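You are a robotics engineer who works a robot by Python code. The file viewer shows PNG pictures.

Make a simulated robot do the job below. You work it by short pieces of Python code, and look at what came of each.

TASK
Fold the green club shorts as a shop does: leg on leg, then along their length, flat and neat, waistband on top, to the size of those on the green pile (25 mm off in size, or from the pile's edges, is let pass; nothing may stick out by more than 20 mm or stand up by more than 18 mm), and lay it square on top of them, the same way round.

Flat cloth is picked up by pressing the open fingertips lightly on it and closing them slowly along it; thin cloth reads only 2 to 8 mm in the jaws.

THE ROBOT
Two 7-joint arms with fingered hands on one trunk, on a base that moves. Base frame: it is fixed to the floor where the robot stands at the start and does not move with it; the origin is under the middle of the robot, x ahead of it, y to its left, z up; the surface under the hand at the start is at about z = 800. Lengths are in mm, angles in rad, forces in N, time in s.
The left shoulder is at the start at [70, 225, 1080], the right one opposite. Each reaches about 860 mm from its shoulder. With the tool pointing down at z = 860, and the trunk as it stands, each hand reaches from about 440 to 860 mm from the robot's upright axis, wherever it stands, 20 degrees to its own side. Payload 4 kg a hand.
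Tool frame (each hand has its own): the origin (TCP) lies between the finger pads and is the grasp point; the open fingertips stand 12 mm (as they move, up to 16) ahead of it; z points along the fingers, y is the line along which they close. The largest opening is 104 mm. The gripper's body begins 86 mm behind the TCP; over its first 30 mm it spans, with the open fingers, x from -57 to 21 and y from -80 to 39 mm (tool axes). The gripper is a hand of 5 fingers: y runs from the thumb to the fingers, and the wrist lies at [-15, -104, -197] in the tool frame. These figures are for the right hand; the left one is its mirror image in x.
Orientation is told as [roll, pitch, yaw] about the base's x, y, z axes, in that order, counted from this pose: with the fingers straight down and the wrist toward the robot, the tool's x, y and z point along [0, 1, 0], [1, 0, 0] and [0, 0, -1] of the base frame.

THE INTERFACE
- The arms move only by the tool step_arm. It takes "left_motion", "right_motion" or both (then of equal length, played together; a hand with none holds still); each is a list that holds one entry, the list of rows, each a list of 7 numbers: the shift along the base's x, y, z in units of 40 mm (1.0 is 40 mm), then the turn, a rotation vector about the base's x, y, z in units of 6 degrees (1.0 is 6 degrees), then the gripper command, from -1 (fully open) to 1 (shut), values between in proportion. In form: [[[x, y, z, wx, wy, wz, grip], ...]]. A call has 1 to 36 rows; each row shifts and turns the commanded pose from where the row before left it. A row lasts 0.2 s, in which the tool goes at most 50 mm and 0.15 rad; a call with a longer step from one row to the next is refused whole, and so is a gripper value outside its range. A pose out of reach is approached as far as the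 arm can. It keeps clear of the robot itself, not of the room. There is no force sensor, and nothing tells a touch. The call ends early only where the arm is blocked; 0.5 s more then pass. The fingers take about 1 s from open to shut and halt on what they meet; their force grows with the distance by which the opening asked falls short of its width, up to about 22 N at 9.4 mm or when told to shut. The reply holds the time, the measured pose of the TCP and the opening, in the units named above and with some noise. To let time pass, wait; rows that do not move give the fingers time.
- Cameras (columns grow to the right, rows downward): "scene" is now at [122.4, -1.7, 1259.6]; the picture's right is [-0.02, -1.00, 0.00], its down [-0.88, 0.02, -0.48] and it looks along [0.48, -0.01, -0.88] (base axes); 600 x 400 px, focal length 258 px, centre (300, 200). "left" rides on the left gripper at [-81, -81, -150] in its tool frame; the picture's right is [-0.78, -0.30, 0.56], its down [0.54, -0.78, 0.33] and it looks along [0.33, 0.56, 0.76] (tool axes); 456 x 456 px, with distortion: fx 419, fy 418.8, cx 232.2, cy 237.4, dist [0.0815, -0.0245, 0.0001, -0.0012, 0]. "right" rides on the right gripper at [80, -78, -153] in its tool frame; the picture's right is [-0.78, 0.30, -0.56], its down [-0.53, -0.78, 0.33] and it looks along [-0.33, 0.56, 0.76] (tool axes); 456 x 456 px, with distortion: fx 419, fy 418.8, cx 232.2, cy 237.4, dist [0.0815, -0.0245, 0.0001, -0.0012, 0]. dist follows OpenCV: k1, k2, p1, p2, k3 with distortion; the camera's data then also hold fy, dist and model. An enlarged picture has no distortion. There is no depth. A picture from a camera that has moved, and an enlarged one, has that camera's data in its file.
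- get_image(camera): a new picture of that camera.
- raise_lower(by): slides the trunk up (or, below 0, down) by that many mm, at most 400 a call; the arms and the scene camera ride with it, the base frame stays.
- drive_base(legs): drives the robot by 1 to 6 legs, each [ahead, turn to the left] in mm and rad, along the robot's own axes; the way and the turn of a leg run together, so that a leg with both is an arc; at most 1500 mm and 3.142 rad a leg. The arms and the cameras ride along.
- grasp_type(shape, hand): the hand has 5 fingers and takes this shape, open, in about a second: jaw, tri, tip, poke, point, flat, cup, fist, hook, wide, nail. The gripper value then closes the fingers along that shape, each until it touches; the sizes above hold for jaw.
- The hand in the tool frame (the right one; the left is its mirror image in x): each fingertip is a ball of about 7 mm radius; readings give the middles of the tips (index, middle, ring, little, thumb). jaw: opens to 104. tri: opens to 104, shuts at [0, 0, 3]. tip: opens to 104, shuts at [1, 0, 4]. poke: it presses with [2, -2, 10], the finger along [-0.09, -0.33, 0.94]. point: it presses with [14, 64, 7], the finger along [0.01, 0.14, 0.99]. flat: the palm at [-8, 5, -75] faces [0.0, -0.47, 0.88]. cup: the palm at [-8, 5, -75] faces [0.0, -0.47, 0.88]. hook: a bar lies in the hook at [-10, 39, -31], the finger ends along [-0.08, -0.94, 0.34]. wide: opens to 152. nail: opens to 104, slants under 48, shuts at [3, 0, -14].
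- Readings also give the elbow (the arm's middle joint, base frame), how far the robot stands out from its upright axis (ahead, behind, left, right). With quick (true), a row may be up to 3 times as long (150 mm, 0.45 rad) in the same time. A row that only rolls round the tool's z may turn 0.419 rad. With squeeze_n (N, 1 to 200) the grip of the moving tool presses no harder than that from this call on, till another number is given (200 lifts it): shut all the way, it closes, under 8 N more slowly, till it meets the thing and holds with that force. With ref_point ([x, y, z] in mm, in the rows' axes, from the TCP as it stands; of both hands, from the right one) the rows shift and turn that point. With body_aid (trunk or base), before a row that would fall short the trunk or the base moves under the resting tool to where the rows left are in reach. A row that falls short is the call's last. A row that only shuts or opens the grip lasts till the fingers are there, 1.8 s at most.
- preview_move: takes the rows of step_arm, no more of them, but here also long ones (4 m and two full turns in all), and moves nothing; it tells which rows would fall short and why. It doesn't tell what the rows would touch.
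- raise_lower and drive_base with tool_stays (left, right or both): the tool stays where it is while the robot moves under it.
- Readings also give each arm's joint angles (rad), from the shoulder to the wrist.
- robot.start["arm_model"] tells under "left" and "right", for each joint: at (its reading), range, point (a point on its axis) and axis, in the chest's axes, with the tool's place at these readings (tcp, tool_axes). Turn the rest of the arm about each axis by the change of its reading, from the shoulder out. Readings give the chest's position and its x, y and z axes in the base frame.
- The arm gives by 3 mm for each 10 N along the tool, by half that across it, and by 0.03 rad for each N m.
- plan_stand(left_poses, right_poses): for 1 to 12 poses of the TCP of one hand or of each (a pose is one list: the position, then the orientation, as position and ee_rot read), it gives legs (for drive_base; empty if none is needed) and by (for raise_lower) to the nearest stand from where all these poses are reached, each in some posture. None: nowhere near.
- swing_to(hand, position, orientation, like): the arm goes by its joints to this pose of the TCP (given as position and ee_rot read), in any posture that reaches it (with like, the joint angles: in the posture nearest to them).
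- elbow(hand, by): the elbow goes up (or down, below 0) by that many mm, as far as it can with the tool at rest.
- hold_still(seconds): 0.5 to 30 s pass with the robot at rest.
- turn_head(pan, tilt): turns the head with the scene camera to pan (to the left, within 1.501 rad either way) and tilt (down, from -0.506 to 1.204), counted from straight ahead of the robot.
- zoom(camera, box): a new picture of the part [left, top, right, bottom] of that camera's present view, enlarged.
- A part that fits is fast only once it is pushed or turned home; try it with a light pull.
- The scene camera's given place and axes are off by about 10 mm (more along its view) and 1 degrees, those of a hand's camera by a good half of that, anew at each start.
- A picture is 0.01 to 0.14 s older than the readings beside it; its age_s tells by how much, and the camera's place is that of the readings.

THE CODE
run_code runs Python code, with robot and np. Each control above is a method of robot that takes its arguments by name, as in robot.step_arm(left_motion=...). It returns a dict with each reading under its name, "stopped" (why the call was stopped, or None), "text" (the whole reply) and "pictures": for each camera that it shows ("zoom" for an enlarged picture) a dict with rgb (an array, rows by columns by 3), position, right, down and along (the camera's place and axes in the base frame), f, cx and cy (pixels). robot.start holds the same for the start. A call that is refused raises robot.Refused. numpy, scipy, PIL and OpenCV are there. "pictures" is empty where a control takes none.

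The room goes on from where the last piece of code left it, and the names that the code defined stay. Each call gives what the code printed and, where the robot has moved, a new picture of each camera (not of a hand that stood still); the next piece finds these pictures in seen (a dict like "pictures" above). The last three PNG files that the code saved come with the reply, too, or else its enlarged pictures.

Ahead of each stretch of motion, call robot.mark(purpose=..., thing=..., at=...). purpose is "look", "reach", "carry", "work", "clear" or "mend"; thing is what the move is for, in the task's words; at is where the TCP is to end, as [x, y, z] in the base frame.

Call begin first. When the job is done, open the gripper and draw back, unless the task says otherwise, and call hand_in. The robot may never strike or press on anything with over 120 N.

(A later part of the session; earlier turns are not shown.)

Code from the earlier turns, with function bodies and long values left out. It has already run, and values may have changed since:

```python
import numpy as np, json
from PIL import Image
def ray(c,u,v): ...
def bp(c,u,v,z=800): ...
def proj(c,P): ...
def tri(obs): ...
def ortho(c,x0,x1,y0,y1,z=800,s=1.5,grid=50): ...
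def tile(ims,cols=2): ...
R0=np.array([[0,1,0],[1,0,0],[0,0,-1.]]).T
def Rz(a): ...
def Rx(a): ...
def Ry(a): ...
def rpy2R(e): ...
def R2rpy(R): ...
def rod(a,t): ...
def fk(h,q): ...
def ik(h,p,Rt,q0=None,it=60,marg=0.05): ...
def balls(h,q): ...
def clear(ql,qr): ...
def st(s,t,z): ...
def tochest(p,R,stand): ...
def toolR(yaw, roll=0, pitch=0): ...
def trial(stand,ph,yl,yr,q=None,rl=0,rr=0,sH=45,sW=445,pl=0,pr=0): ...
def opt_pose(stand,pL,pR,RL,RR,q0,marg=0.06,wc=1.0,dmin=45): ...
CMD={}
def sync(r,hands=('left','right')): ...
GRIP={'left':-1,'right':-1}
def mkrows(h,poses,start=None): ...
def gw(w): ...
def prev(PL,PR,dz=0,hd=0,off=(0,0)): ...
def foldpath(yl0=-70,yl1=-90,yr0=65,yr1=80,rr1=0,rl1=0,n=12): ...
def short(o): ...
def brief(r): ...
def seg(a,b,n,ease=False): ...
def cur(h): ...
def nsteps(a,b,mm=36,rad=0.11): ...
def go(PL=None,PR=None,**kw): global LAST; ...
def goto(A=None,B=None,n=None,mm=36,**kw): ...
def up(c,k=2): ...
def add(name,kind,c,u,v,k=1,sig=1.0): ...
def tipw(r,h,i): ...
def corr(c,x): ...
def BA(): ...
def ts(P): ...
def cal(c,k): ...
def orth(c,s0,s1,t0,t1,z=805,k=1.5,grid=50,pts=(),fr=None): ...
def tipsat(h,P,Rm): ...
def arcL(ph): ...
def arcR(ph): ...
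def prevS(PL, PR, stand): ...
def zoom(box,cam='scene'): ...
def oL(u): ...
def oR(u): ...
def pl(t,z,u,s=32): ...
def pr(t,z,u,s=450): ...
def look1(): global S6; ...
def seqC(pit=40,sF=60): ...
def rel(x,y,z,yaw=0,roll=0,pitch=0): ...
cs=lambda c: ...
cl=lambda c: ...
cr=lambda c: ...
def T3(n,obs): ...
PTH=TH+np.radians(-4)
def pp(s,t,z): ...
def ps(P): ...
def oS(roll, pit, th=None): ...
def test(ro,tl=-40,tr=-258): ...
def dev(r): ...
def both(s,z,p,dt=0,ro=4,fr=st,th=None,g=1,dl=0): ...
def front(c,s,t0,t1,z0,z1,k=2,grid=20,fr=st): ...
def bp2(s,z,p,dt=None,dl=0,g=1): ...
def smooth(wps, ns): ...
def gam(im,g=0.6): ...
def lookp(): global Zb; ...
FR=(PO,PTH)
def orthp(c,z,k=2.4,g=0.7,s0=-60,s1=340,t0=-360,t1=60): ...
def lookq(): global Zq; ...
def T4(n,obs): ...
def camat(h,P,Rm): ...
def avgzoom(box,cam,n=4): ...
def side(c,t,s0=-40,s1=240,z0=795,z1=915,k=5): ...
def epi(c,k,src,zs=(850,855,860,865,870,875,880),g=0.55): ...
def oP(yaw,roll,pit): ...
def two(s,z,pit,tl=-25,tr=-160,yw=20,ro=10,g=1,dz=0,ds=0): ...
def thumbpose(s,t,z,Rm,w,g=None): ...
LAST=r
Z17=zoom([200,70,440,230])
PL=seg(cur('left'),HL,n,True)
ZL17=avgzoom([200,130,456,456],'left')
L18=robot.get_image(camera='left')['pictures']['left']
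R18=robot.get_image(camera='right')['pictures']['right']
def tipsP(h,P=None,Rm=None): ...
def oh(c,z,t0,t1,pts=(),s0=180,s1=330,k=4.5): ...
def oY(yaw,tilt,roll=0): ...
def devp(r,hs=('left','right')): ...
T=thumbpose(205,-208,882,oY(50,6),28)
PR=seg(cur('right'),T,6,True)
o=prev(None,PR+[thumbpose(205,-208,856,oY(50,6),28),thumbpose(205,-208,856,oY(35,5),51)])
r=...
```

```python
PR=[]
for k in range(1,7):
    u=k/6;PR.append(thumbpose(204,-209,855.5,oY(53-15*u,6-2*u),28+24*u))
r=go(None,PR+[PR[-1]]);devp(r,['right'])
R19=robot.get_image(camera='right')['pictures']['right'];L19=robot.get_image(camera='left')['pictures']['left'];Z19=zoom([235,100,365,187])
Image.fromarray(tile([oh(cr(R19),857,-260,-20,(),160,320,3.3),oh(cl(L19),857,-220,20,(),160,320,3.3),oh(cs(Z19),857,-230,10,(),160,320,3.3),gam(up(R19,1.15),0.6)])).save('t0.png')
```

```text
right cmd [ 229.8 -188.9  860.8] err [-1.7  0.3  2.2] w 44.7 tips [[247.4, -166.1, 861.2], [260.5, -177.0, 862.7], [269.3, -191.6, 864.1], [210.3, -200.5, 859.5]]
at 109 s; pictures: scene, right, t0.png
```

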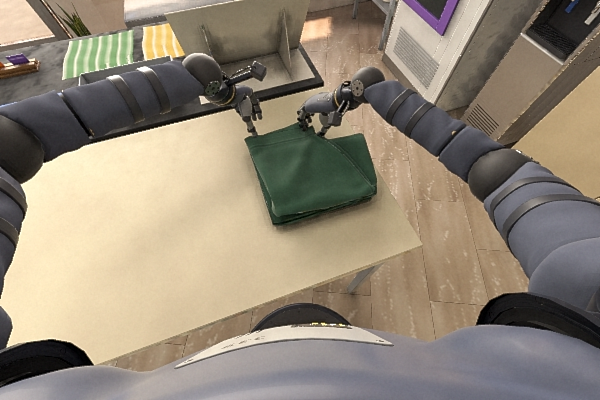

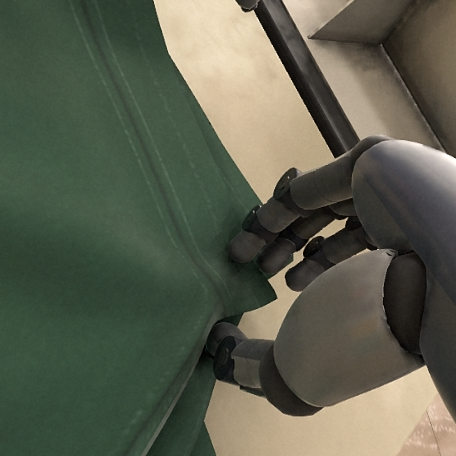

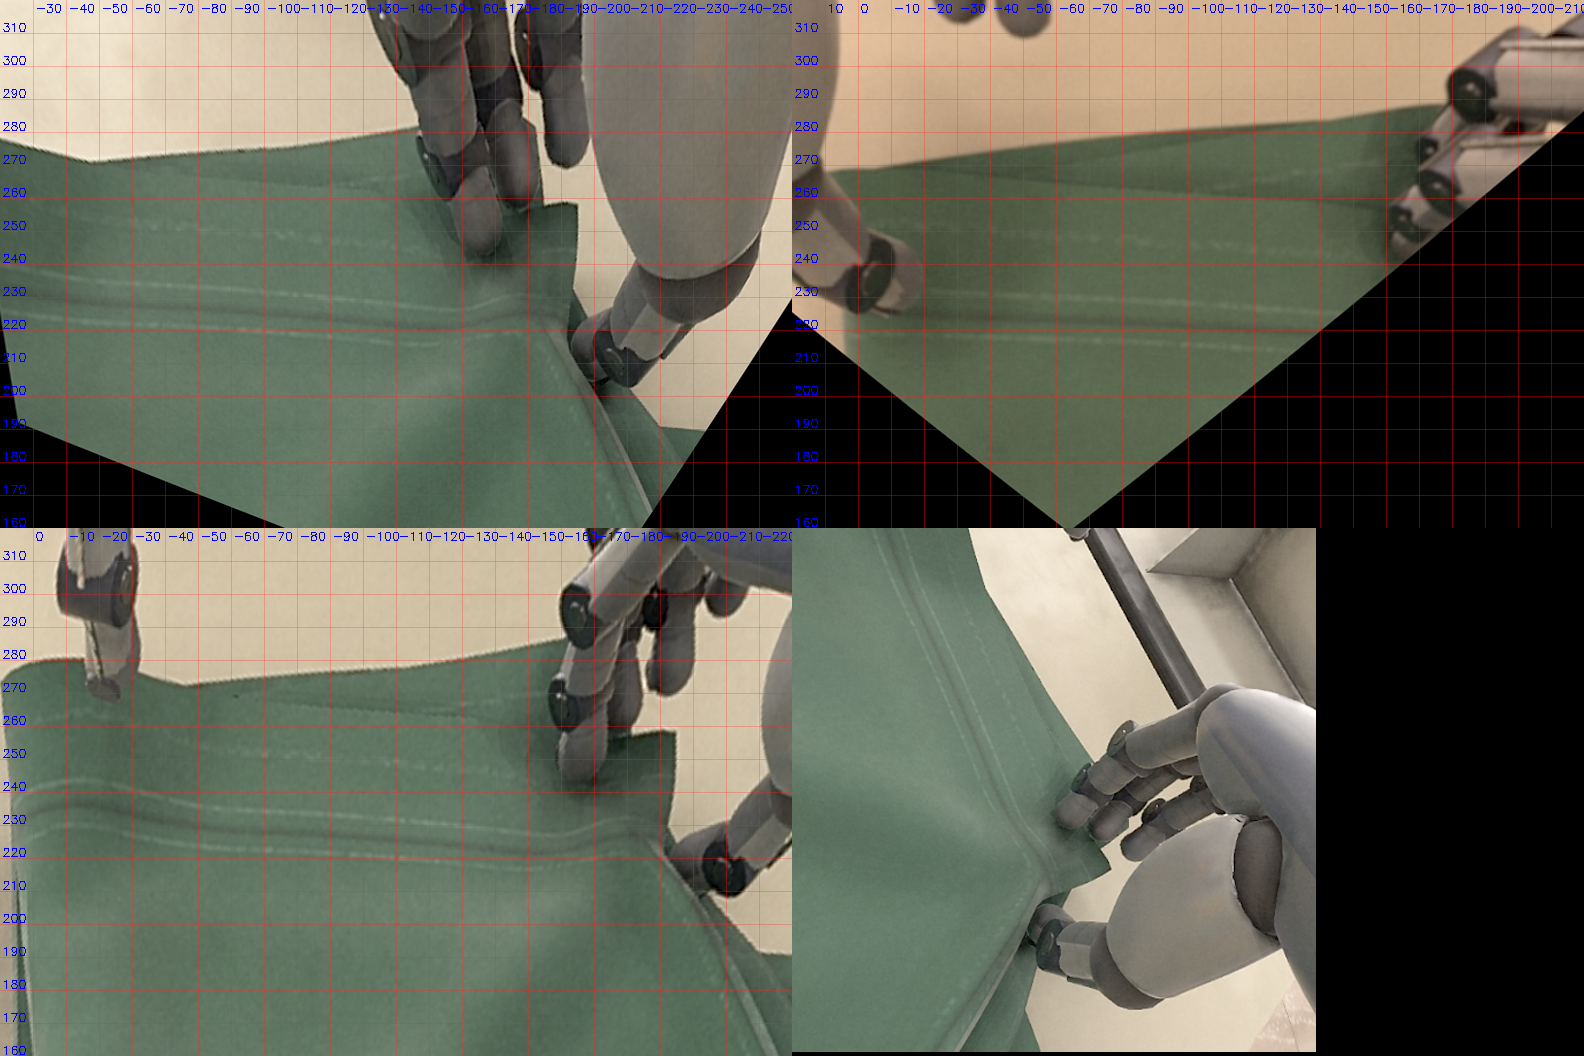

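```python
def fingerpose(s,t,z,Rm,w,g=None):  # by the point between index and middle tip
    return (pp(s,t,z)-Rm@np.array([0,(w/2+7),4.]),Rm,gw(w) if g is None else g)
Rm=oY(84,1)
a=thumbpose(207,-207,878,oY(50,4),44);b=thumbpose(210,-208,878,Rm,36);c=fingerpose(215,-158,861,Rm,36)
PR=seg(cur('right'),a,2)+seg(a,b,5)+seg(b,c,3)
o=prev(None,PR);print(short(o))
if 'every row' in o['text']:
    r=go(None,PR);devp(r,['right'])
    R19=robot.get_image(camera='right')['pictures']['right'];Z19=zoom([285,100,365,155])
    Image.fromarray(gam(tile([up(avgzoom([120,200,330,410],'right'),1.6),up(Z19,1.4)]),0.6)).save('t0.png')
```

```text
every row is in reach
  right cmd [ 212.4 -182.9  864.6] err [-1.1  0.5  1.3] w 36.6 tips [[208.2, -156.7, 862.7], [224.6, -158.8, 862.4], [241.9, -159.7, 867.0], [209.5, -208.4, 862.7]]
at 112 s; pictures: scene, right, t0.png
```

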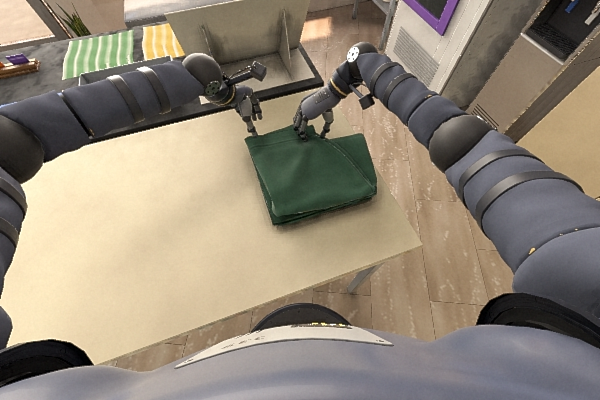

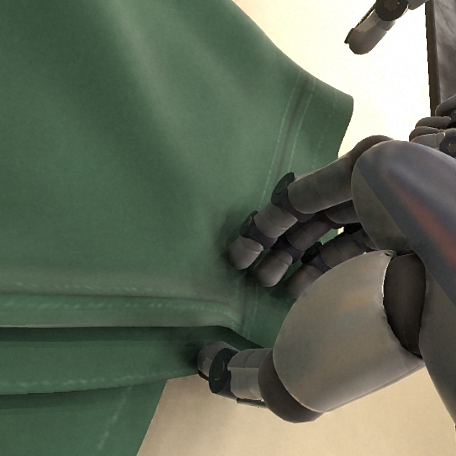

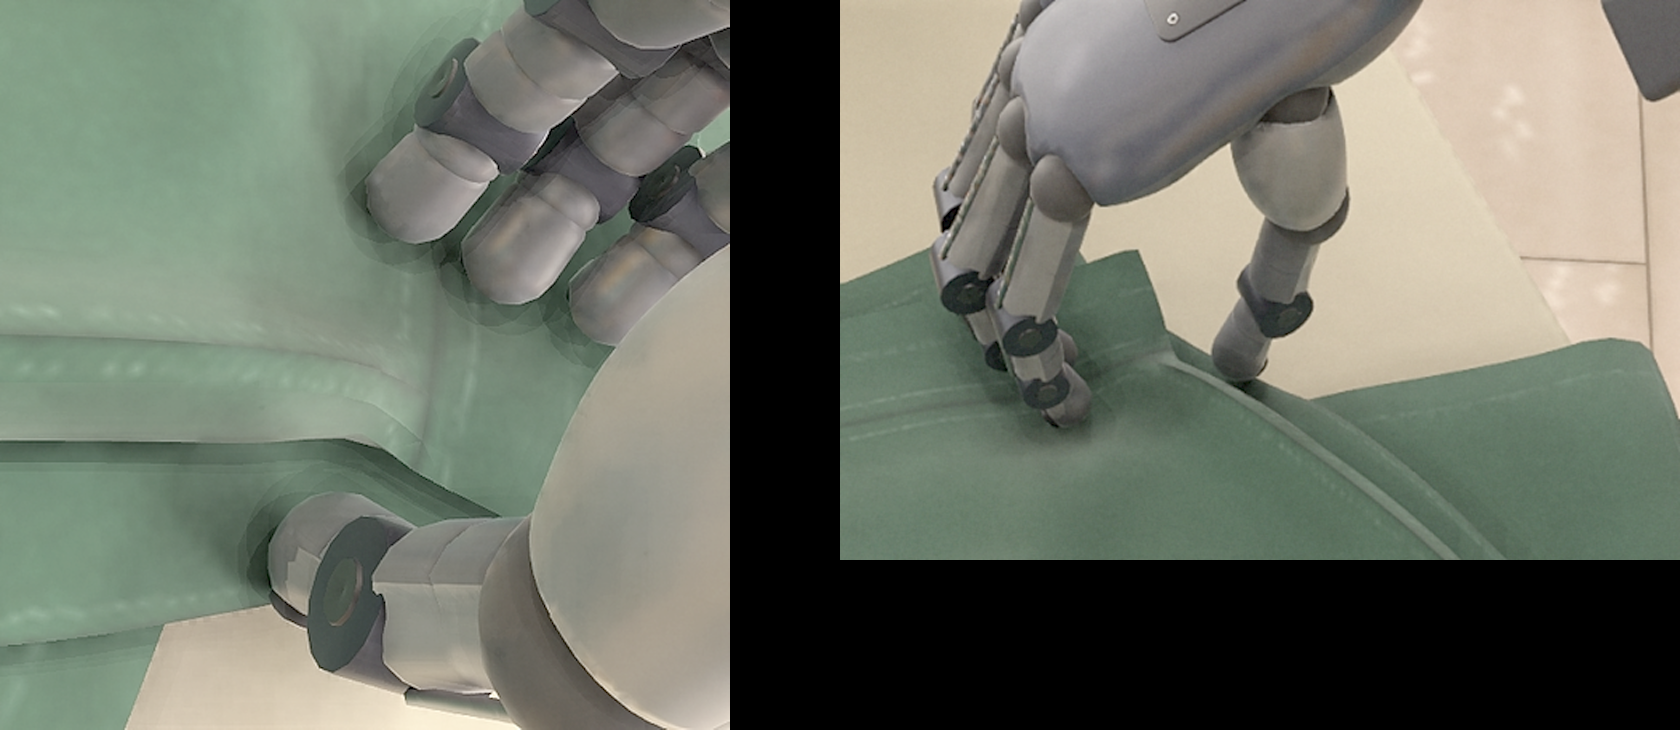

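```python
PR=[fingerpose(215,-159,861,Rm,w) for w in np.linspace(32,0,9)]
PR+=[PR[-1]]*2
r=go(None,PR);devp(r,['right'])
P0=CMD['right'][0].copy()
T=(P0+np.array([0,0,12.]),Rm,1)
r=goto(None,T,n=2);devp(r,['right'])
def lookw():
    global R19,L19,Z19
    R19=robot.get_image(camera='right')['pictures']['right'];L19=robot.get_image(camera='left')['pictures']['left'];Z19=zoom([235,100,385,230])
    Image.fromarray(tile([gam(up(zoom([285,100,365,155]),1.3),0.6),oh(cl(L19),857,-220,20,(),160,320,3.3),gam(up(Z19,1.3),0.6),gam(up(avgzoom([120,200,330,410],'right'),1.15),0.6)])).save('t0.png')
lookw()
```

```text
right cmd [ 214.3 -166.   864.9] err [-0.6  1.   1.1] w 4.5 tips [[206.1, -153.8, 861.5], [224.6, -157.7, 861.9], [240.6, -162.5, 865.9], [210.2, -166.7, 865.3]]
  right cmd [ 214.3 -166.   876.9] err [-1.   0.6  0.4] w 3.9 tips [[208.7, -153.5, 872.6], [225.7, -158.6, 874.9], [240.6, -165.4, 877.5], [210.9, -166.8, 877.9]]
at 115 s; pictures: scene, right, t0.png
```

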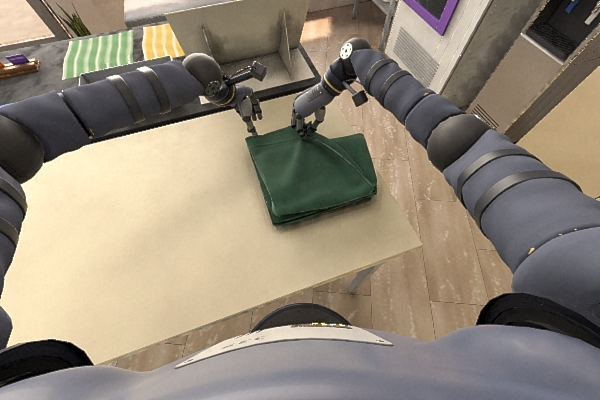

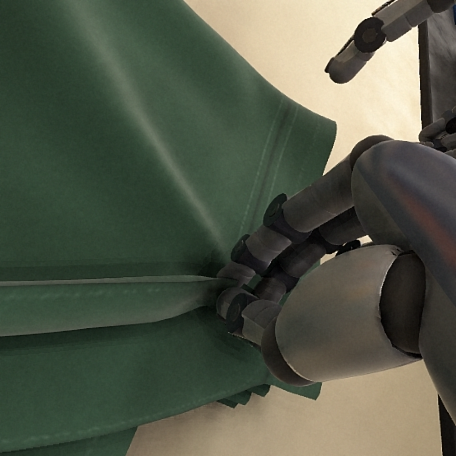

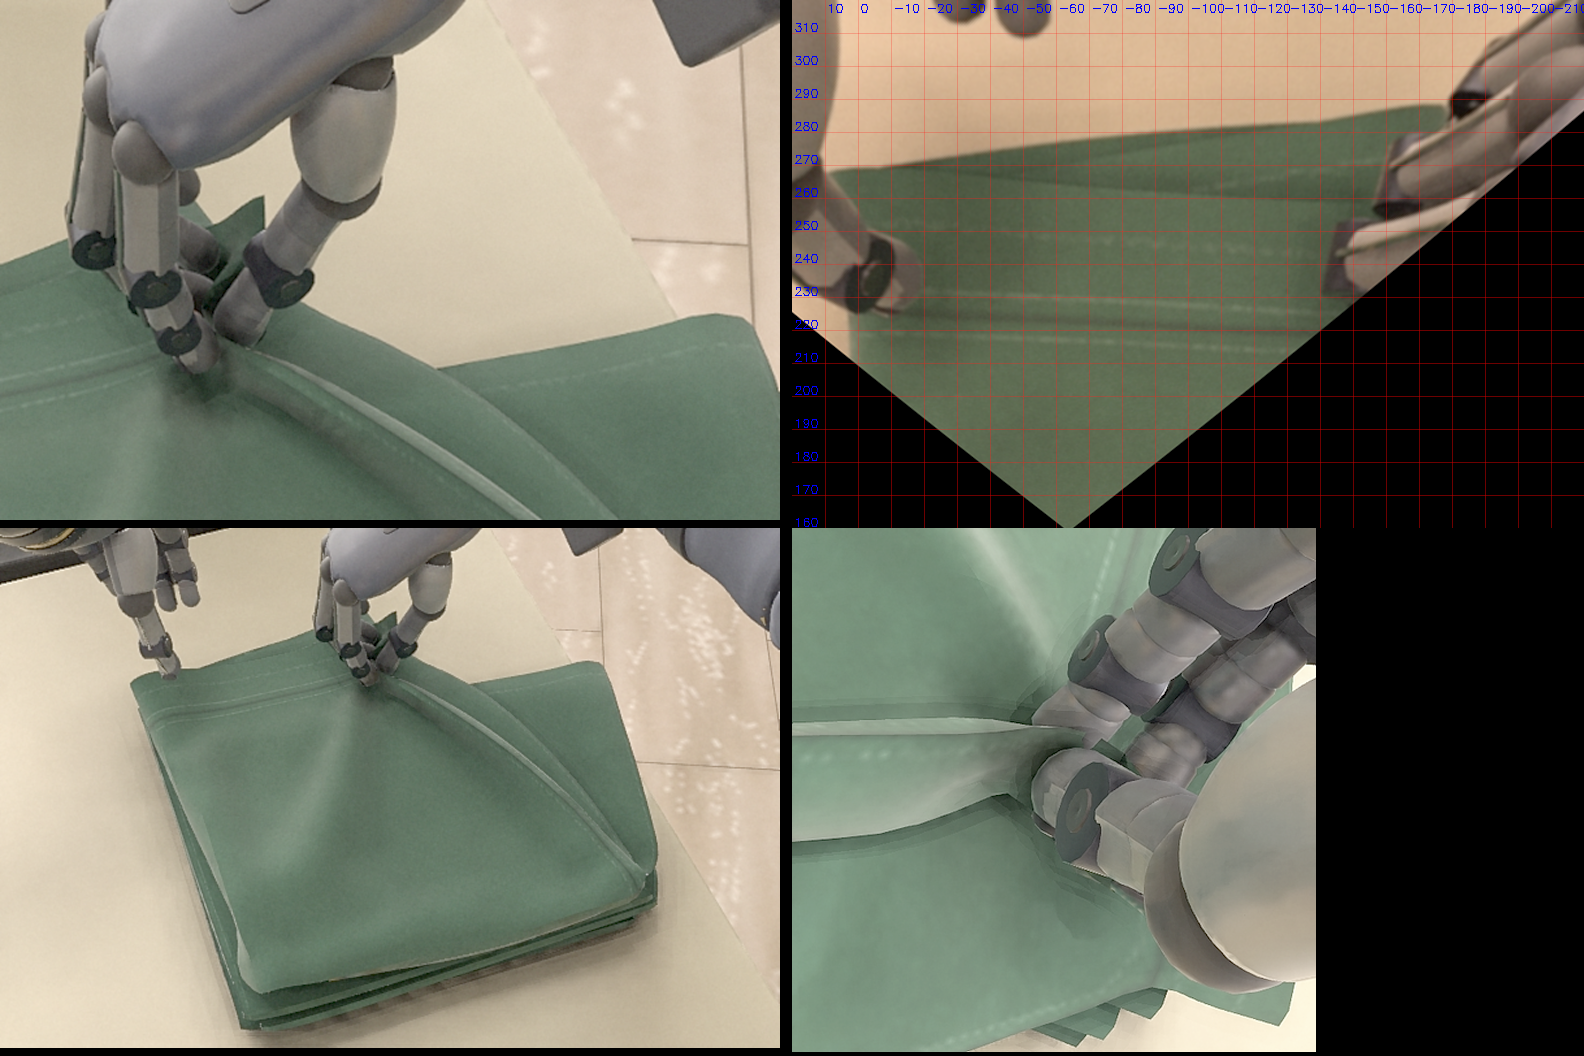

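```python
p=ps(P0)
a=(pp(p[0]+12,p[1]+2,890),Rm,1);b=(pp(p[0]+27,p[1]+6,878),Rm,1)
r=go(None,smooth([cur('right'),a,b],[3,4]));devp(r,['right']);lookw()
```

```text
right cmd [ 241.3 -160.   878. ] err [-1.3  0.5  0.6] w 2.1 tips [[234.2, -147.0, 873.3], [251.7, -153.8, 875.8], [267.3, -159.7, 879.0], [236.3, -160.7, 878.7]]
at 117 s; pictures: scene, right, t0.png
```

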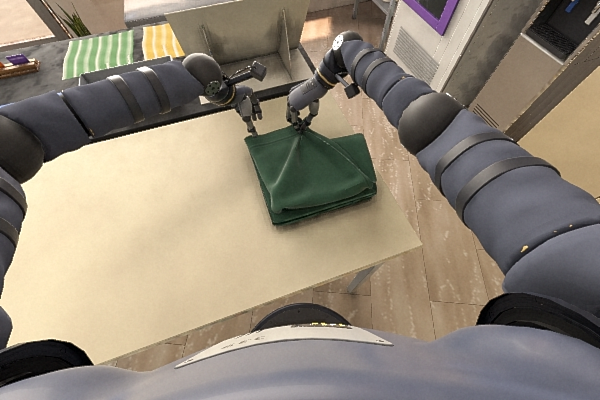

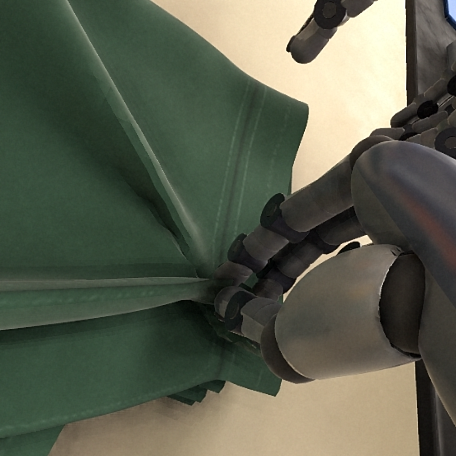

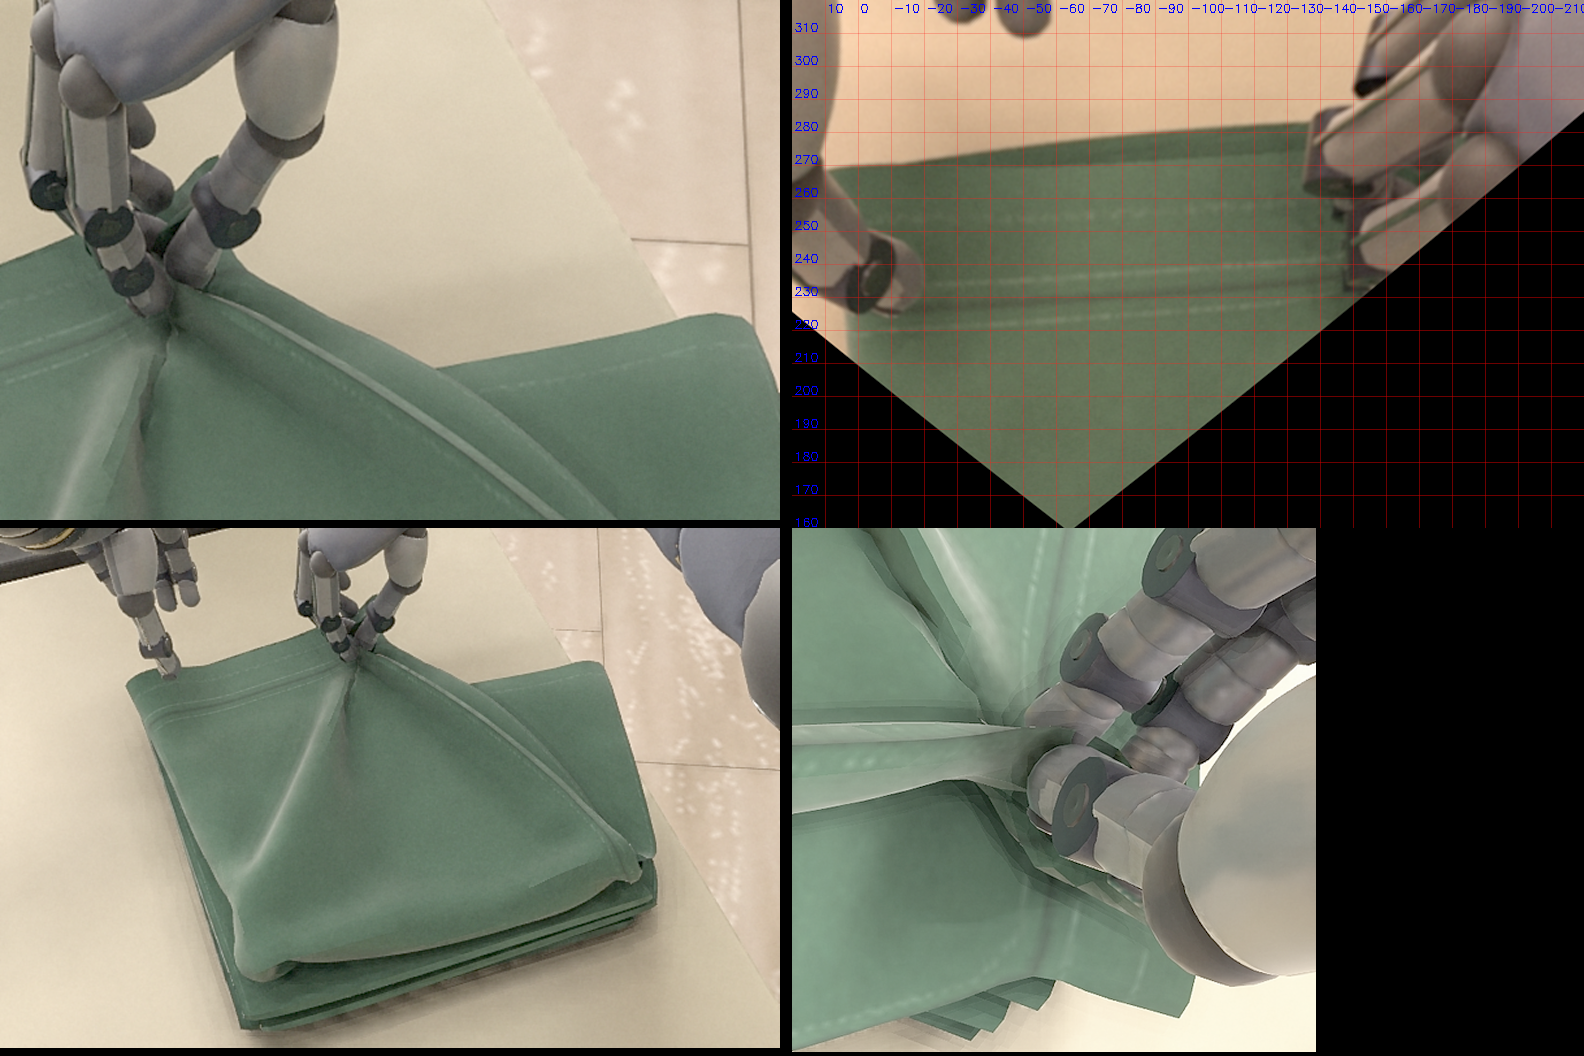

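```python
b=(pp(p[0]+35,p[1]+4,874),Rm,1)
c=(pp(p[0]+35,p[1]-20,877),Rm,gw(46));d=(pp(p[0]+38,p[1]-24,915),oY(70,0),gw(54))
PR=seg(cur('right'),b,3)+[b]+seg(b,c,4)+[c]+seg(c,d,3)
r=go(None,PR);devp(r,['right']);lookw()
Image.fromarray(orthp(cs(Z19),860,k=2.4)).save('t1.png')
```

```text
!! None ['right hand out of reach, approached as far as the arm can: row 3 (row 3: joint 4 at its end (1 is at the shoulder); short by 5.0 mm and 0.0 rad)']
  right cmd [ 252.3 -190.   915. ] err [ -8.2  28.9 -39.1] w 2.1 tips [[238.3, -148.6, 870.6], [255.8, -155.4, 873.1], [271.4, -161.4, 876.3], [240.4, -162.4, 876.0]]
at 118 s; pictures: scene, right, t0.png, t1.png
```

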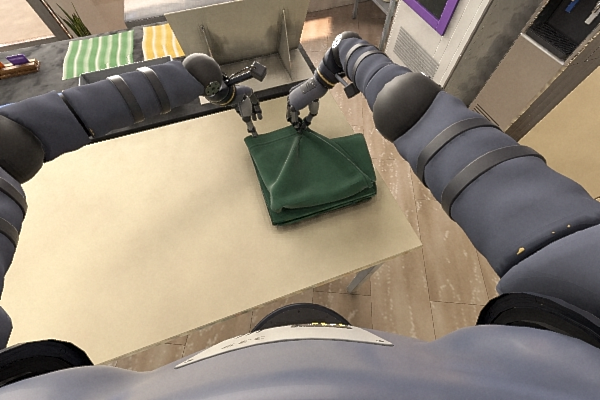

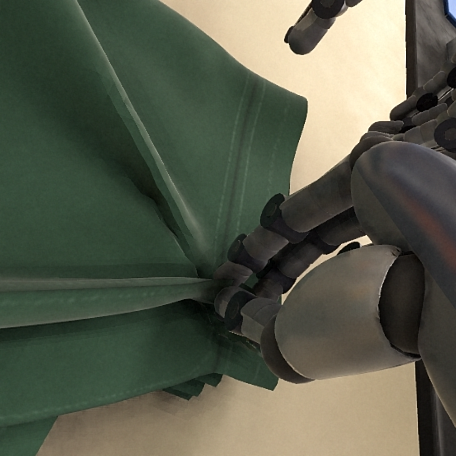

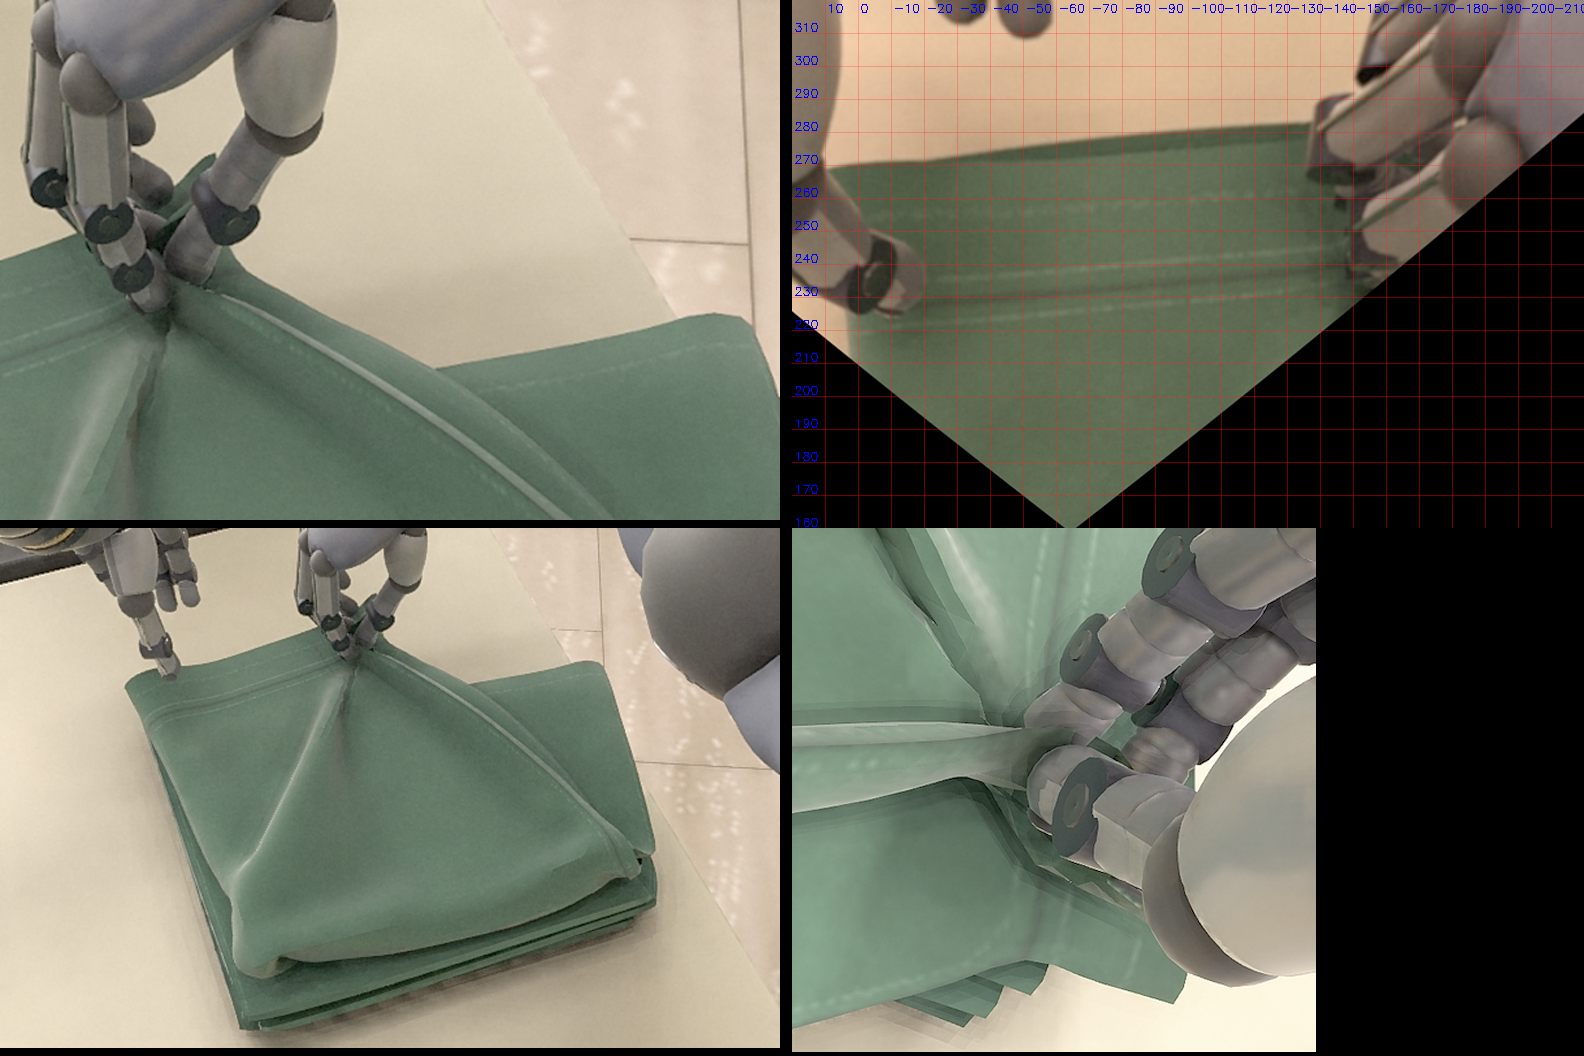

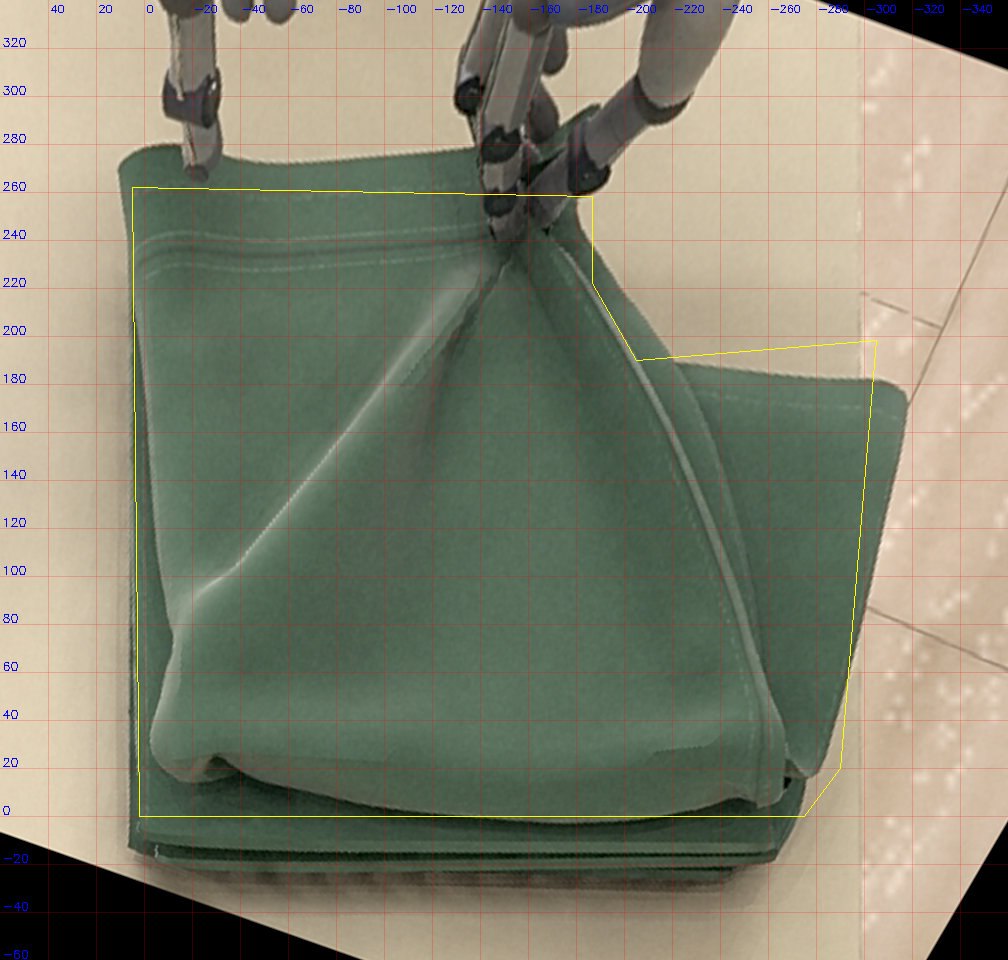

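```python
sync(r,['right']);GRIP['right']=1
p=ps(CMD['right'][0])
c=(pp(p[0]-3,p[1]-24,879),oY(78,0),gw(46));d=(pp(p[0]+8,p[1]-22,915),oY(52,-3),gw(58))
PR=seg(cur('right'),c,4)+[c]+seg(c,d,5)
HR=thumbpose(238,-160,905,oP(20,10,-14),62)
PR+=seg(d,HR,6)
o=prev(None,PR);print(short(o))
if 'every row' in o['text']:
    r=go(None,PR);devp(r)
    R19=robot.get_image(camera='right')['pictures']['right'];L19=robot.get_image(camera='left')['pictures']['left'];Z19=zoom([235,100,385,230])
    Image.fromarray(tile([oh(cl(L19),860,-110,40,tipsP('left')),oh(cr(R19),858,-250,-100,tipsP('right'))])).save('t0.png')
    Image.fromarray(tile([gam(up(Z19,1.5),0.7),orthp(cs(Z19),860,k=1.9)])).save('t1.png')
```

```text
every row is in reach
  left cmd [264.1 -33.6 909.9] err [-1.9  0.7  1.1] w 58.2 tips [[292.2, -51.0, 903.9], [298.8, -36.3, 899.7], [305.5, -19.7, 899.2], [227.3, -20.9, 913.3]]
  right cmd [ 273.9 -147.7  901.4] err [-0.2  1.2 -0.3] w 60.9 tips [[305.8, -127.2, 891.9], [311.5, -142.8, 888.2], [317.7, -159.1, 888.8], [236.7, -159.0, 905.0]]
at 122 s; pictures: scene, right, t0.png, t1.png
```

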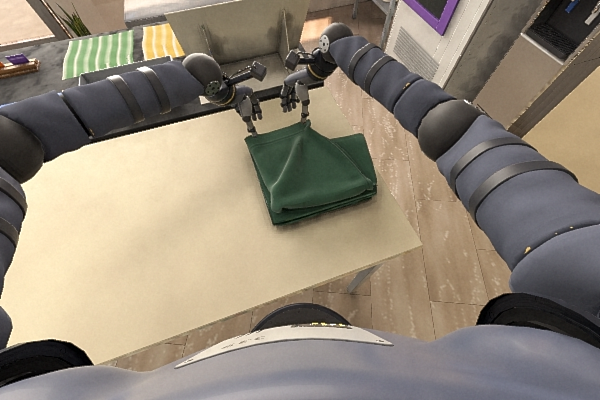

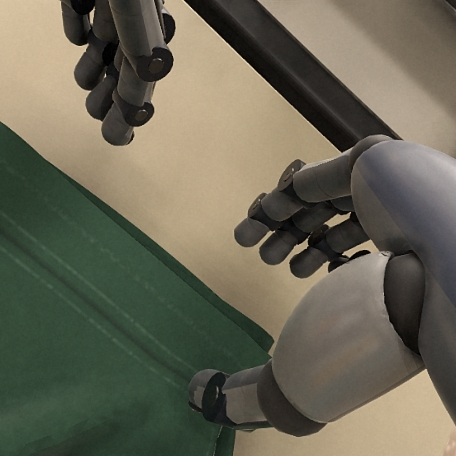

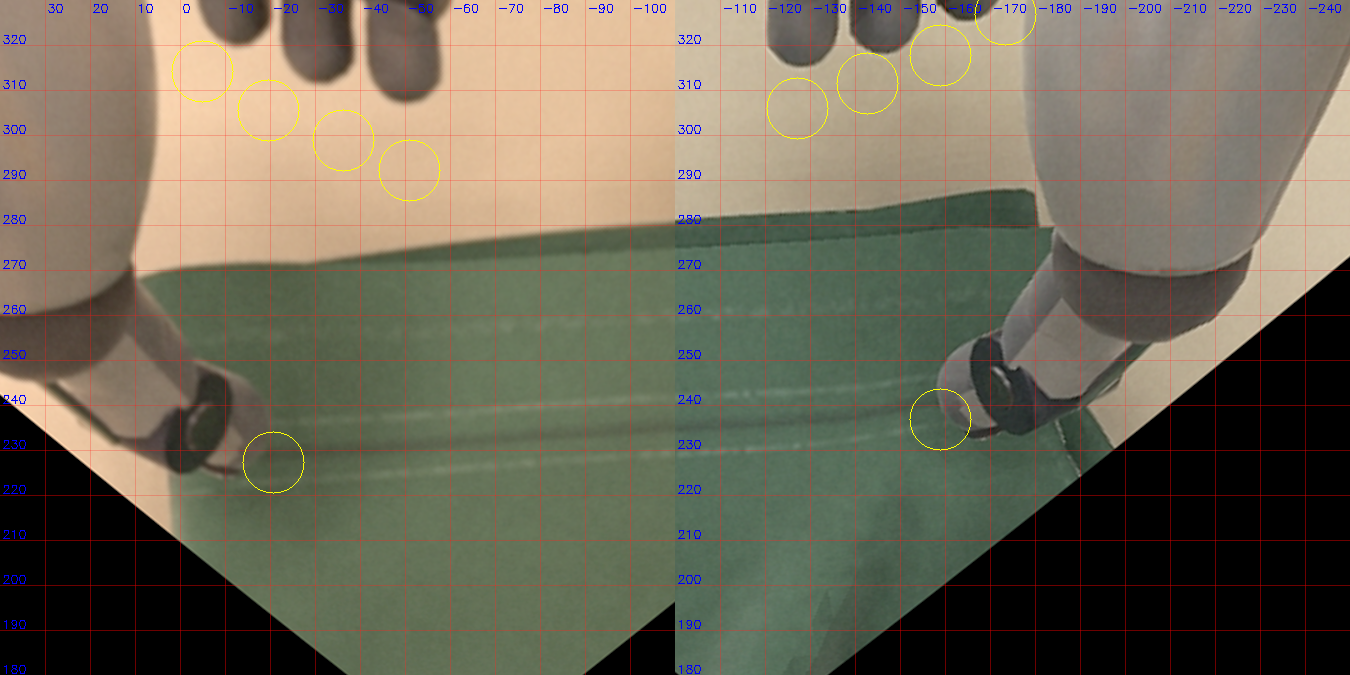

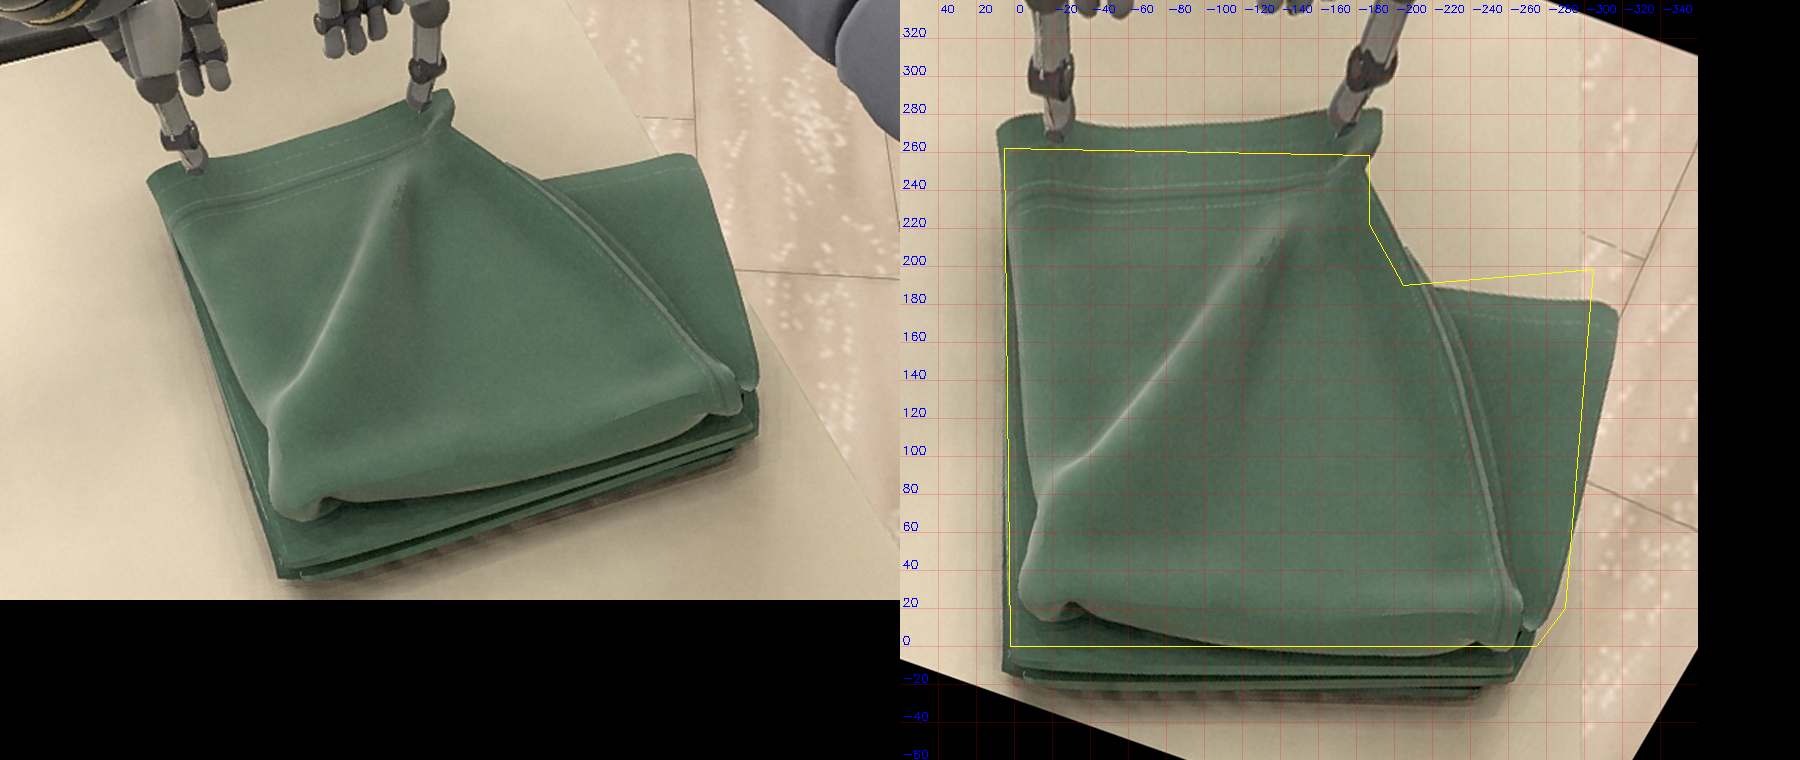

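```python
def gl(z,w,p=-8,g=None): return thumbpose(229,-21,z,oP(-21,-6,p),w,g)
def gr(z,w,p=-10,g=None): return thumbpose(241,-165,z,oP(21,6,p),w,g)
PL=seg(cur('left'),gl(868,58),4,True)+seg(gl(868,58),gl(860.5,58),2);PR=seg(cur('right'),gr(868,60),4,True)+seg(gr(868,60),gr(860.5,60),2)
CL=[gl(860.5,w,-8) for w in np.linspace(54,0,14)];CR=[gr(860.5,w,p_) for w,p_ in zip(np.linspace(56,0,14),np.linspace(-10,-6,14))]
o=prev(PL+CL,PR+CR);print(short(o))
if 'every row' in o['text']:
    robot.mark(purpose='mend',thing='green shorts, pinch the waistband',at=CL[-1][0].round().tolist())
    r=go(PL,PR);devp(r)
    if 'short' not in r['text'] and not r['stopped']:
        r=go(CL+[CL[-1]]*2,CR+[CR[-1]]*2);devp(r)
    Z19=zoom([235,90,340,160])
    Image.fromarray(gam(tile([up(Z19,1.3),up(avgzoom([130,180,330,380],'left'),1.15),up(avgzoom([130,180,330,380],'right'),1.15)]),0.6)).save('t0.png')
```

```text
every row is in reach
  left cmd [262.9 -33.5 860.1] err [-1.8  0.7  1.5] w 58.2 tips [[291.0, -51.2, 855.3], [298.3, -36.5, 852.6], [305.4, -20.2, 853.7], [226.5, -19.8, 862.4]]
  right cmd [ 275.8 -152.1  858.8] err [-0.1  0.3 -0. ] w 60.3 tips [[307.1, -132.5, 850.9], [314.2, -147.5, 848.3], [320.9, -163.4, 850.4], [240.2, -165.9, 860.7]]
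  left cmd [235.9 -23.2 862.8] err [-2.  -1.   1.3] w 6.6 tips [[243.3, -33.9, 860.5], [246.4, -17.7, 858.6], [249.6, -1.1, 859.3], [233.0, -23.9, 865.0]]
  right cmd [ 247.8 -162.8  863. ] err [0.7 1.4 0.5] w 8.1 tips [[258.1, -150.6, 859.7], [261.0, -166.9, 859.2], [265.1, -184.4, 858.7], [247.3, -160.3, 865.5]]
at 128 s; pictures: scene, right, left, t0.png
```

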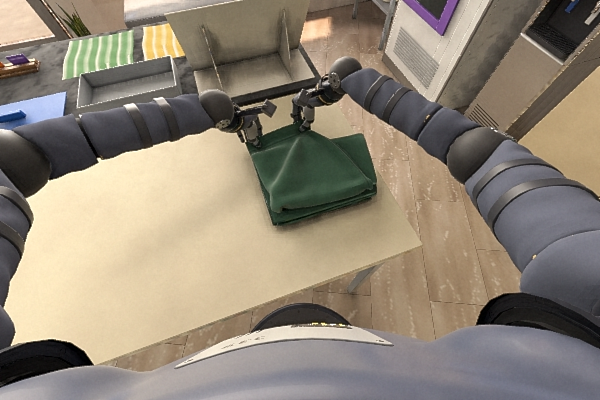

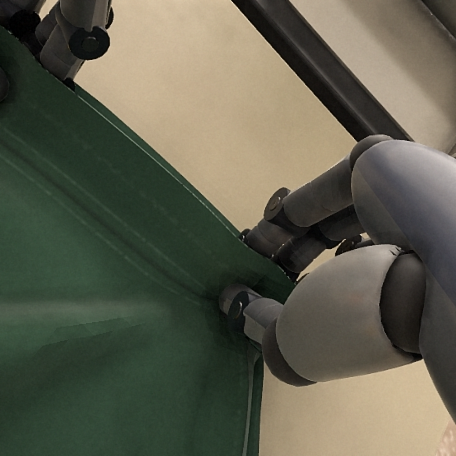

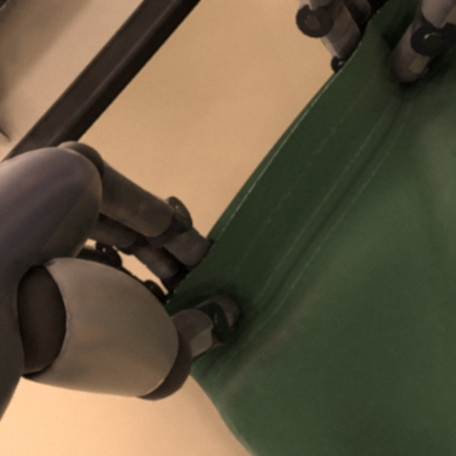

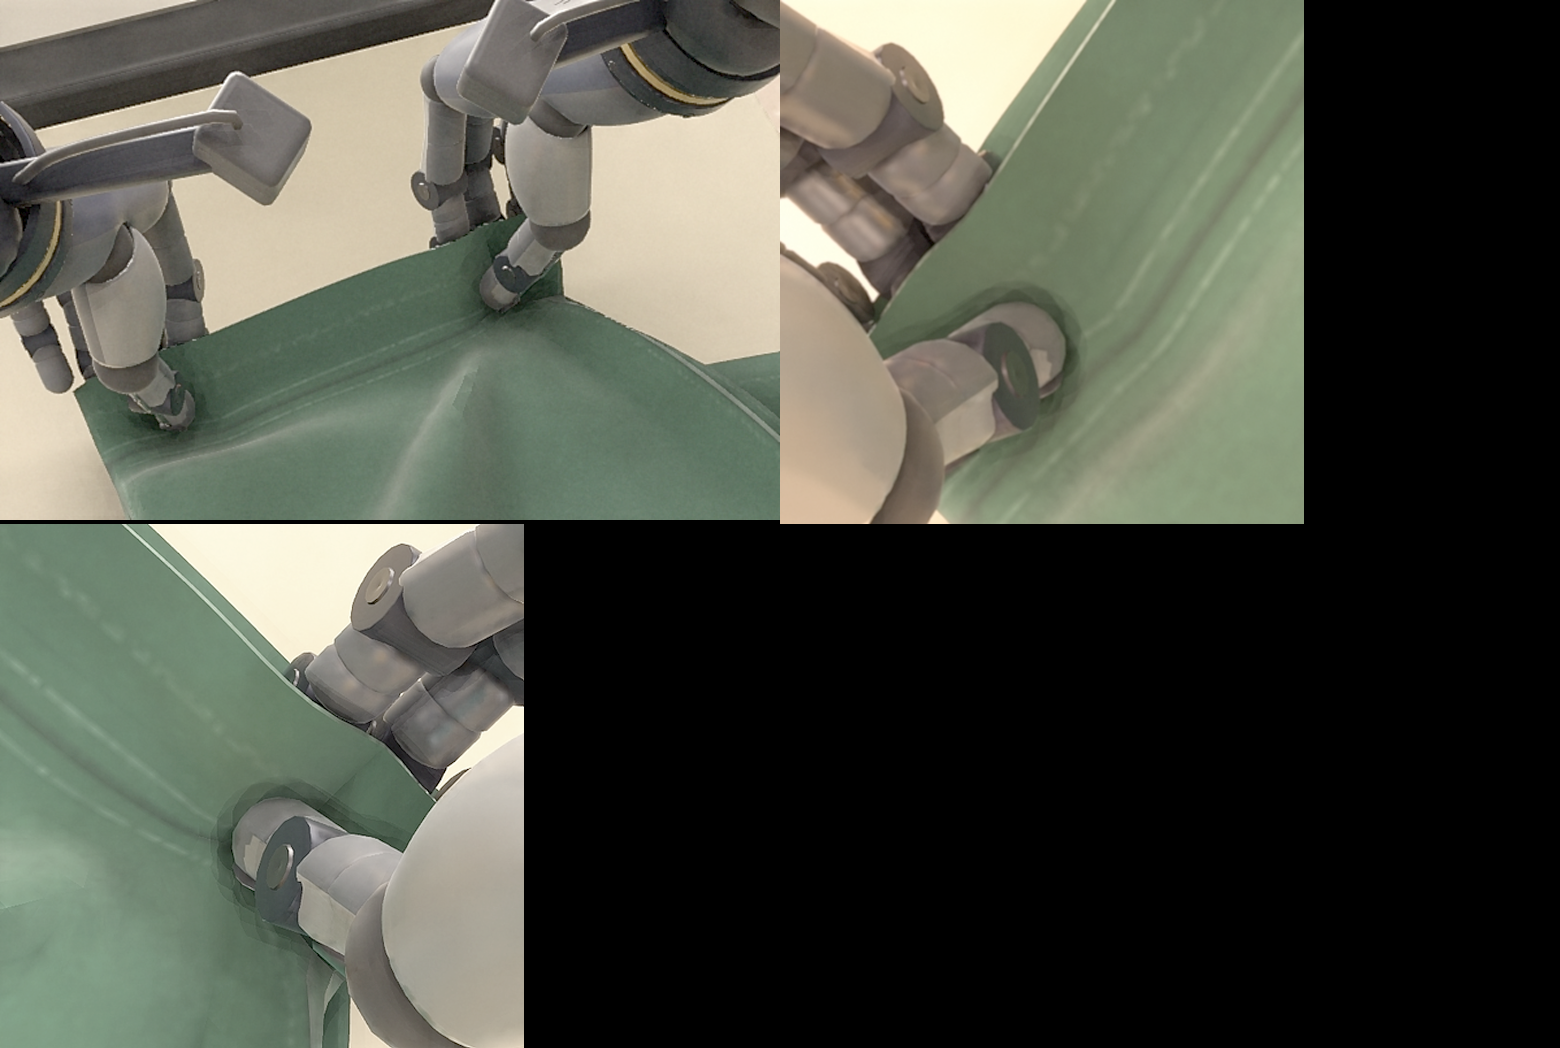

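```python
TL2,TR2=-23,-163
def tw(s,z,pit,dt=0,ds=0,dz=0,g=1,yw=21): return (pp(s,TL2+dt,z),oP(-yw,-6,pit),g),(pp(s+ds,TR2+dt,z+dz),oP(yw,6,pit),g)
WP=[tw(232,880,-6,ds=11),tw(170,975,-2,ds=6),tw(70,1110,4,ds=0)];ns=[2,5,8]
PL=smooth([cur('left')]+[w[0] for w in WP],ns);PR=smooth([cur('right')]+[w[1] for w in WP],ns)
o=prev(PL,PR);print(short(o))
def looks(box=[200,40,460,260]):
    global Zs,Ls,Rs_
    Zs=zoom(box);Ls=robot.get_image(camera='left')['pictures']['left'];Rs_=robot.get_image(camera='right')['pictures']['right']
    Image.fromarray(gam(up(Zs,2.2),0.65)).save('t0.png');Image.fromarray(gam(tile([up(Ls,1.5),up(Rs_,1.5)]),0.55)).save('t1.png')
if 'every row' in o['text']:
    robot.mark(purpose='mend',thing='green shorts, lay them again on the pile',at=PL[-1][0].round().tolist())
    r=go(PL,PR);devp(r);looks()
```

```text
every row is in reach
  left cmd [  70.  -23. 1110.] err [-1.8 -0.4  0.9] w 3.6 tips [[75.6, -35.7, 1107.0], [81.0, -17.9, 1108.5], [81.4, -0.2, 1108.8], [65.8, -25.0, 1111.0]]
  right cmd [  70. -163. 1110.] err [ 0.7 -0.1 -1.5] w 2.4 tips [[80.9, -152.8, 1105.6], [81.9, -169.8, 1105.0], [84.5, -188.5, 1106.0], [69.4, -160.3, 1108.2]]
at 132 s; pictures: scene, right, left, t0.png, t1.png
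```

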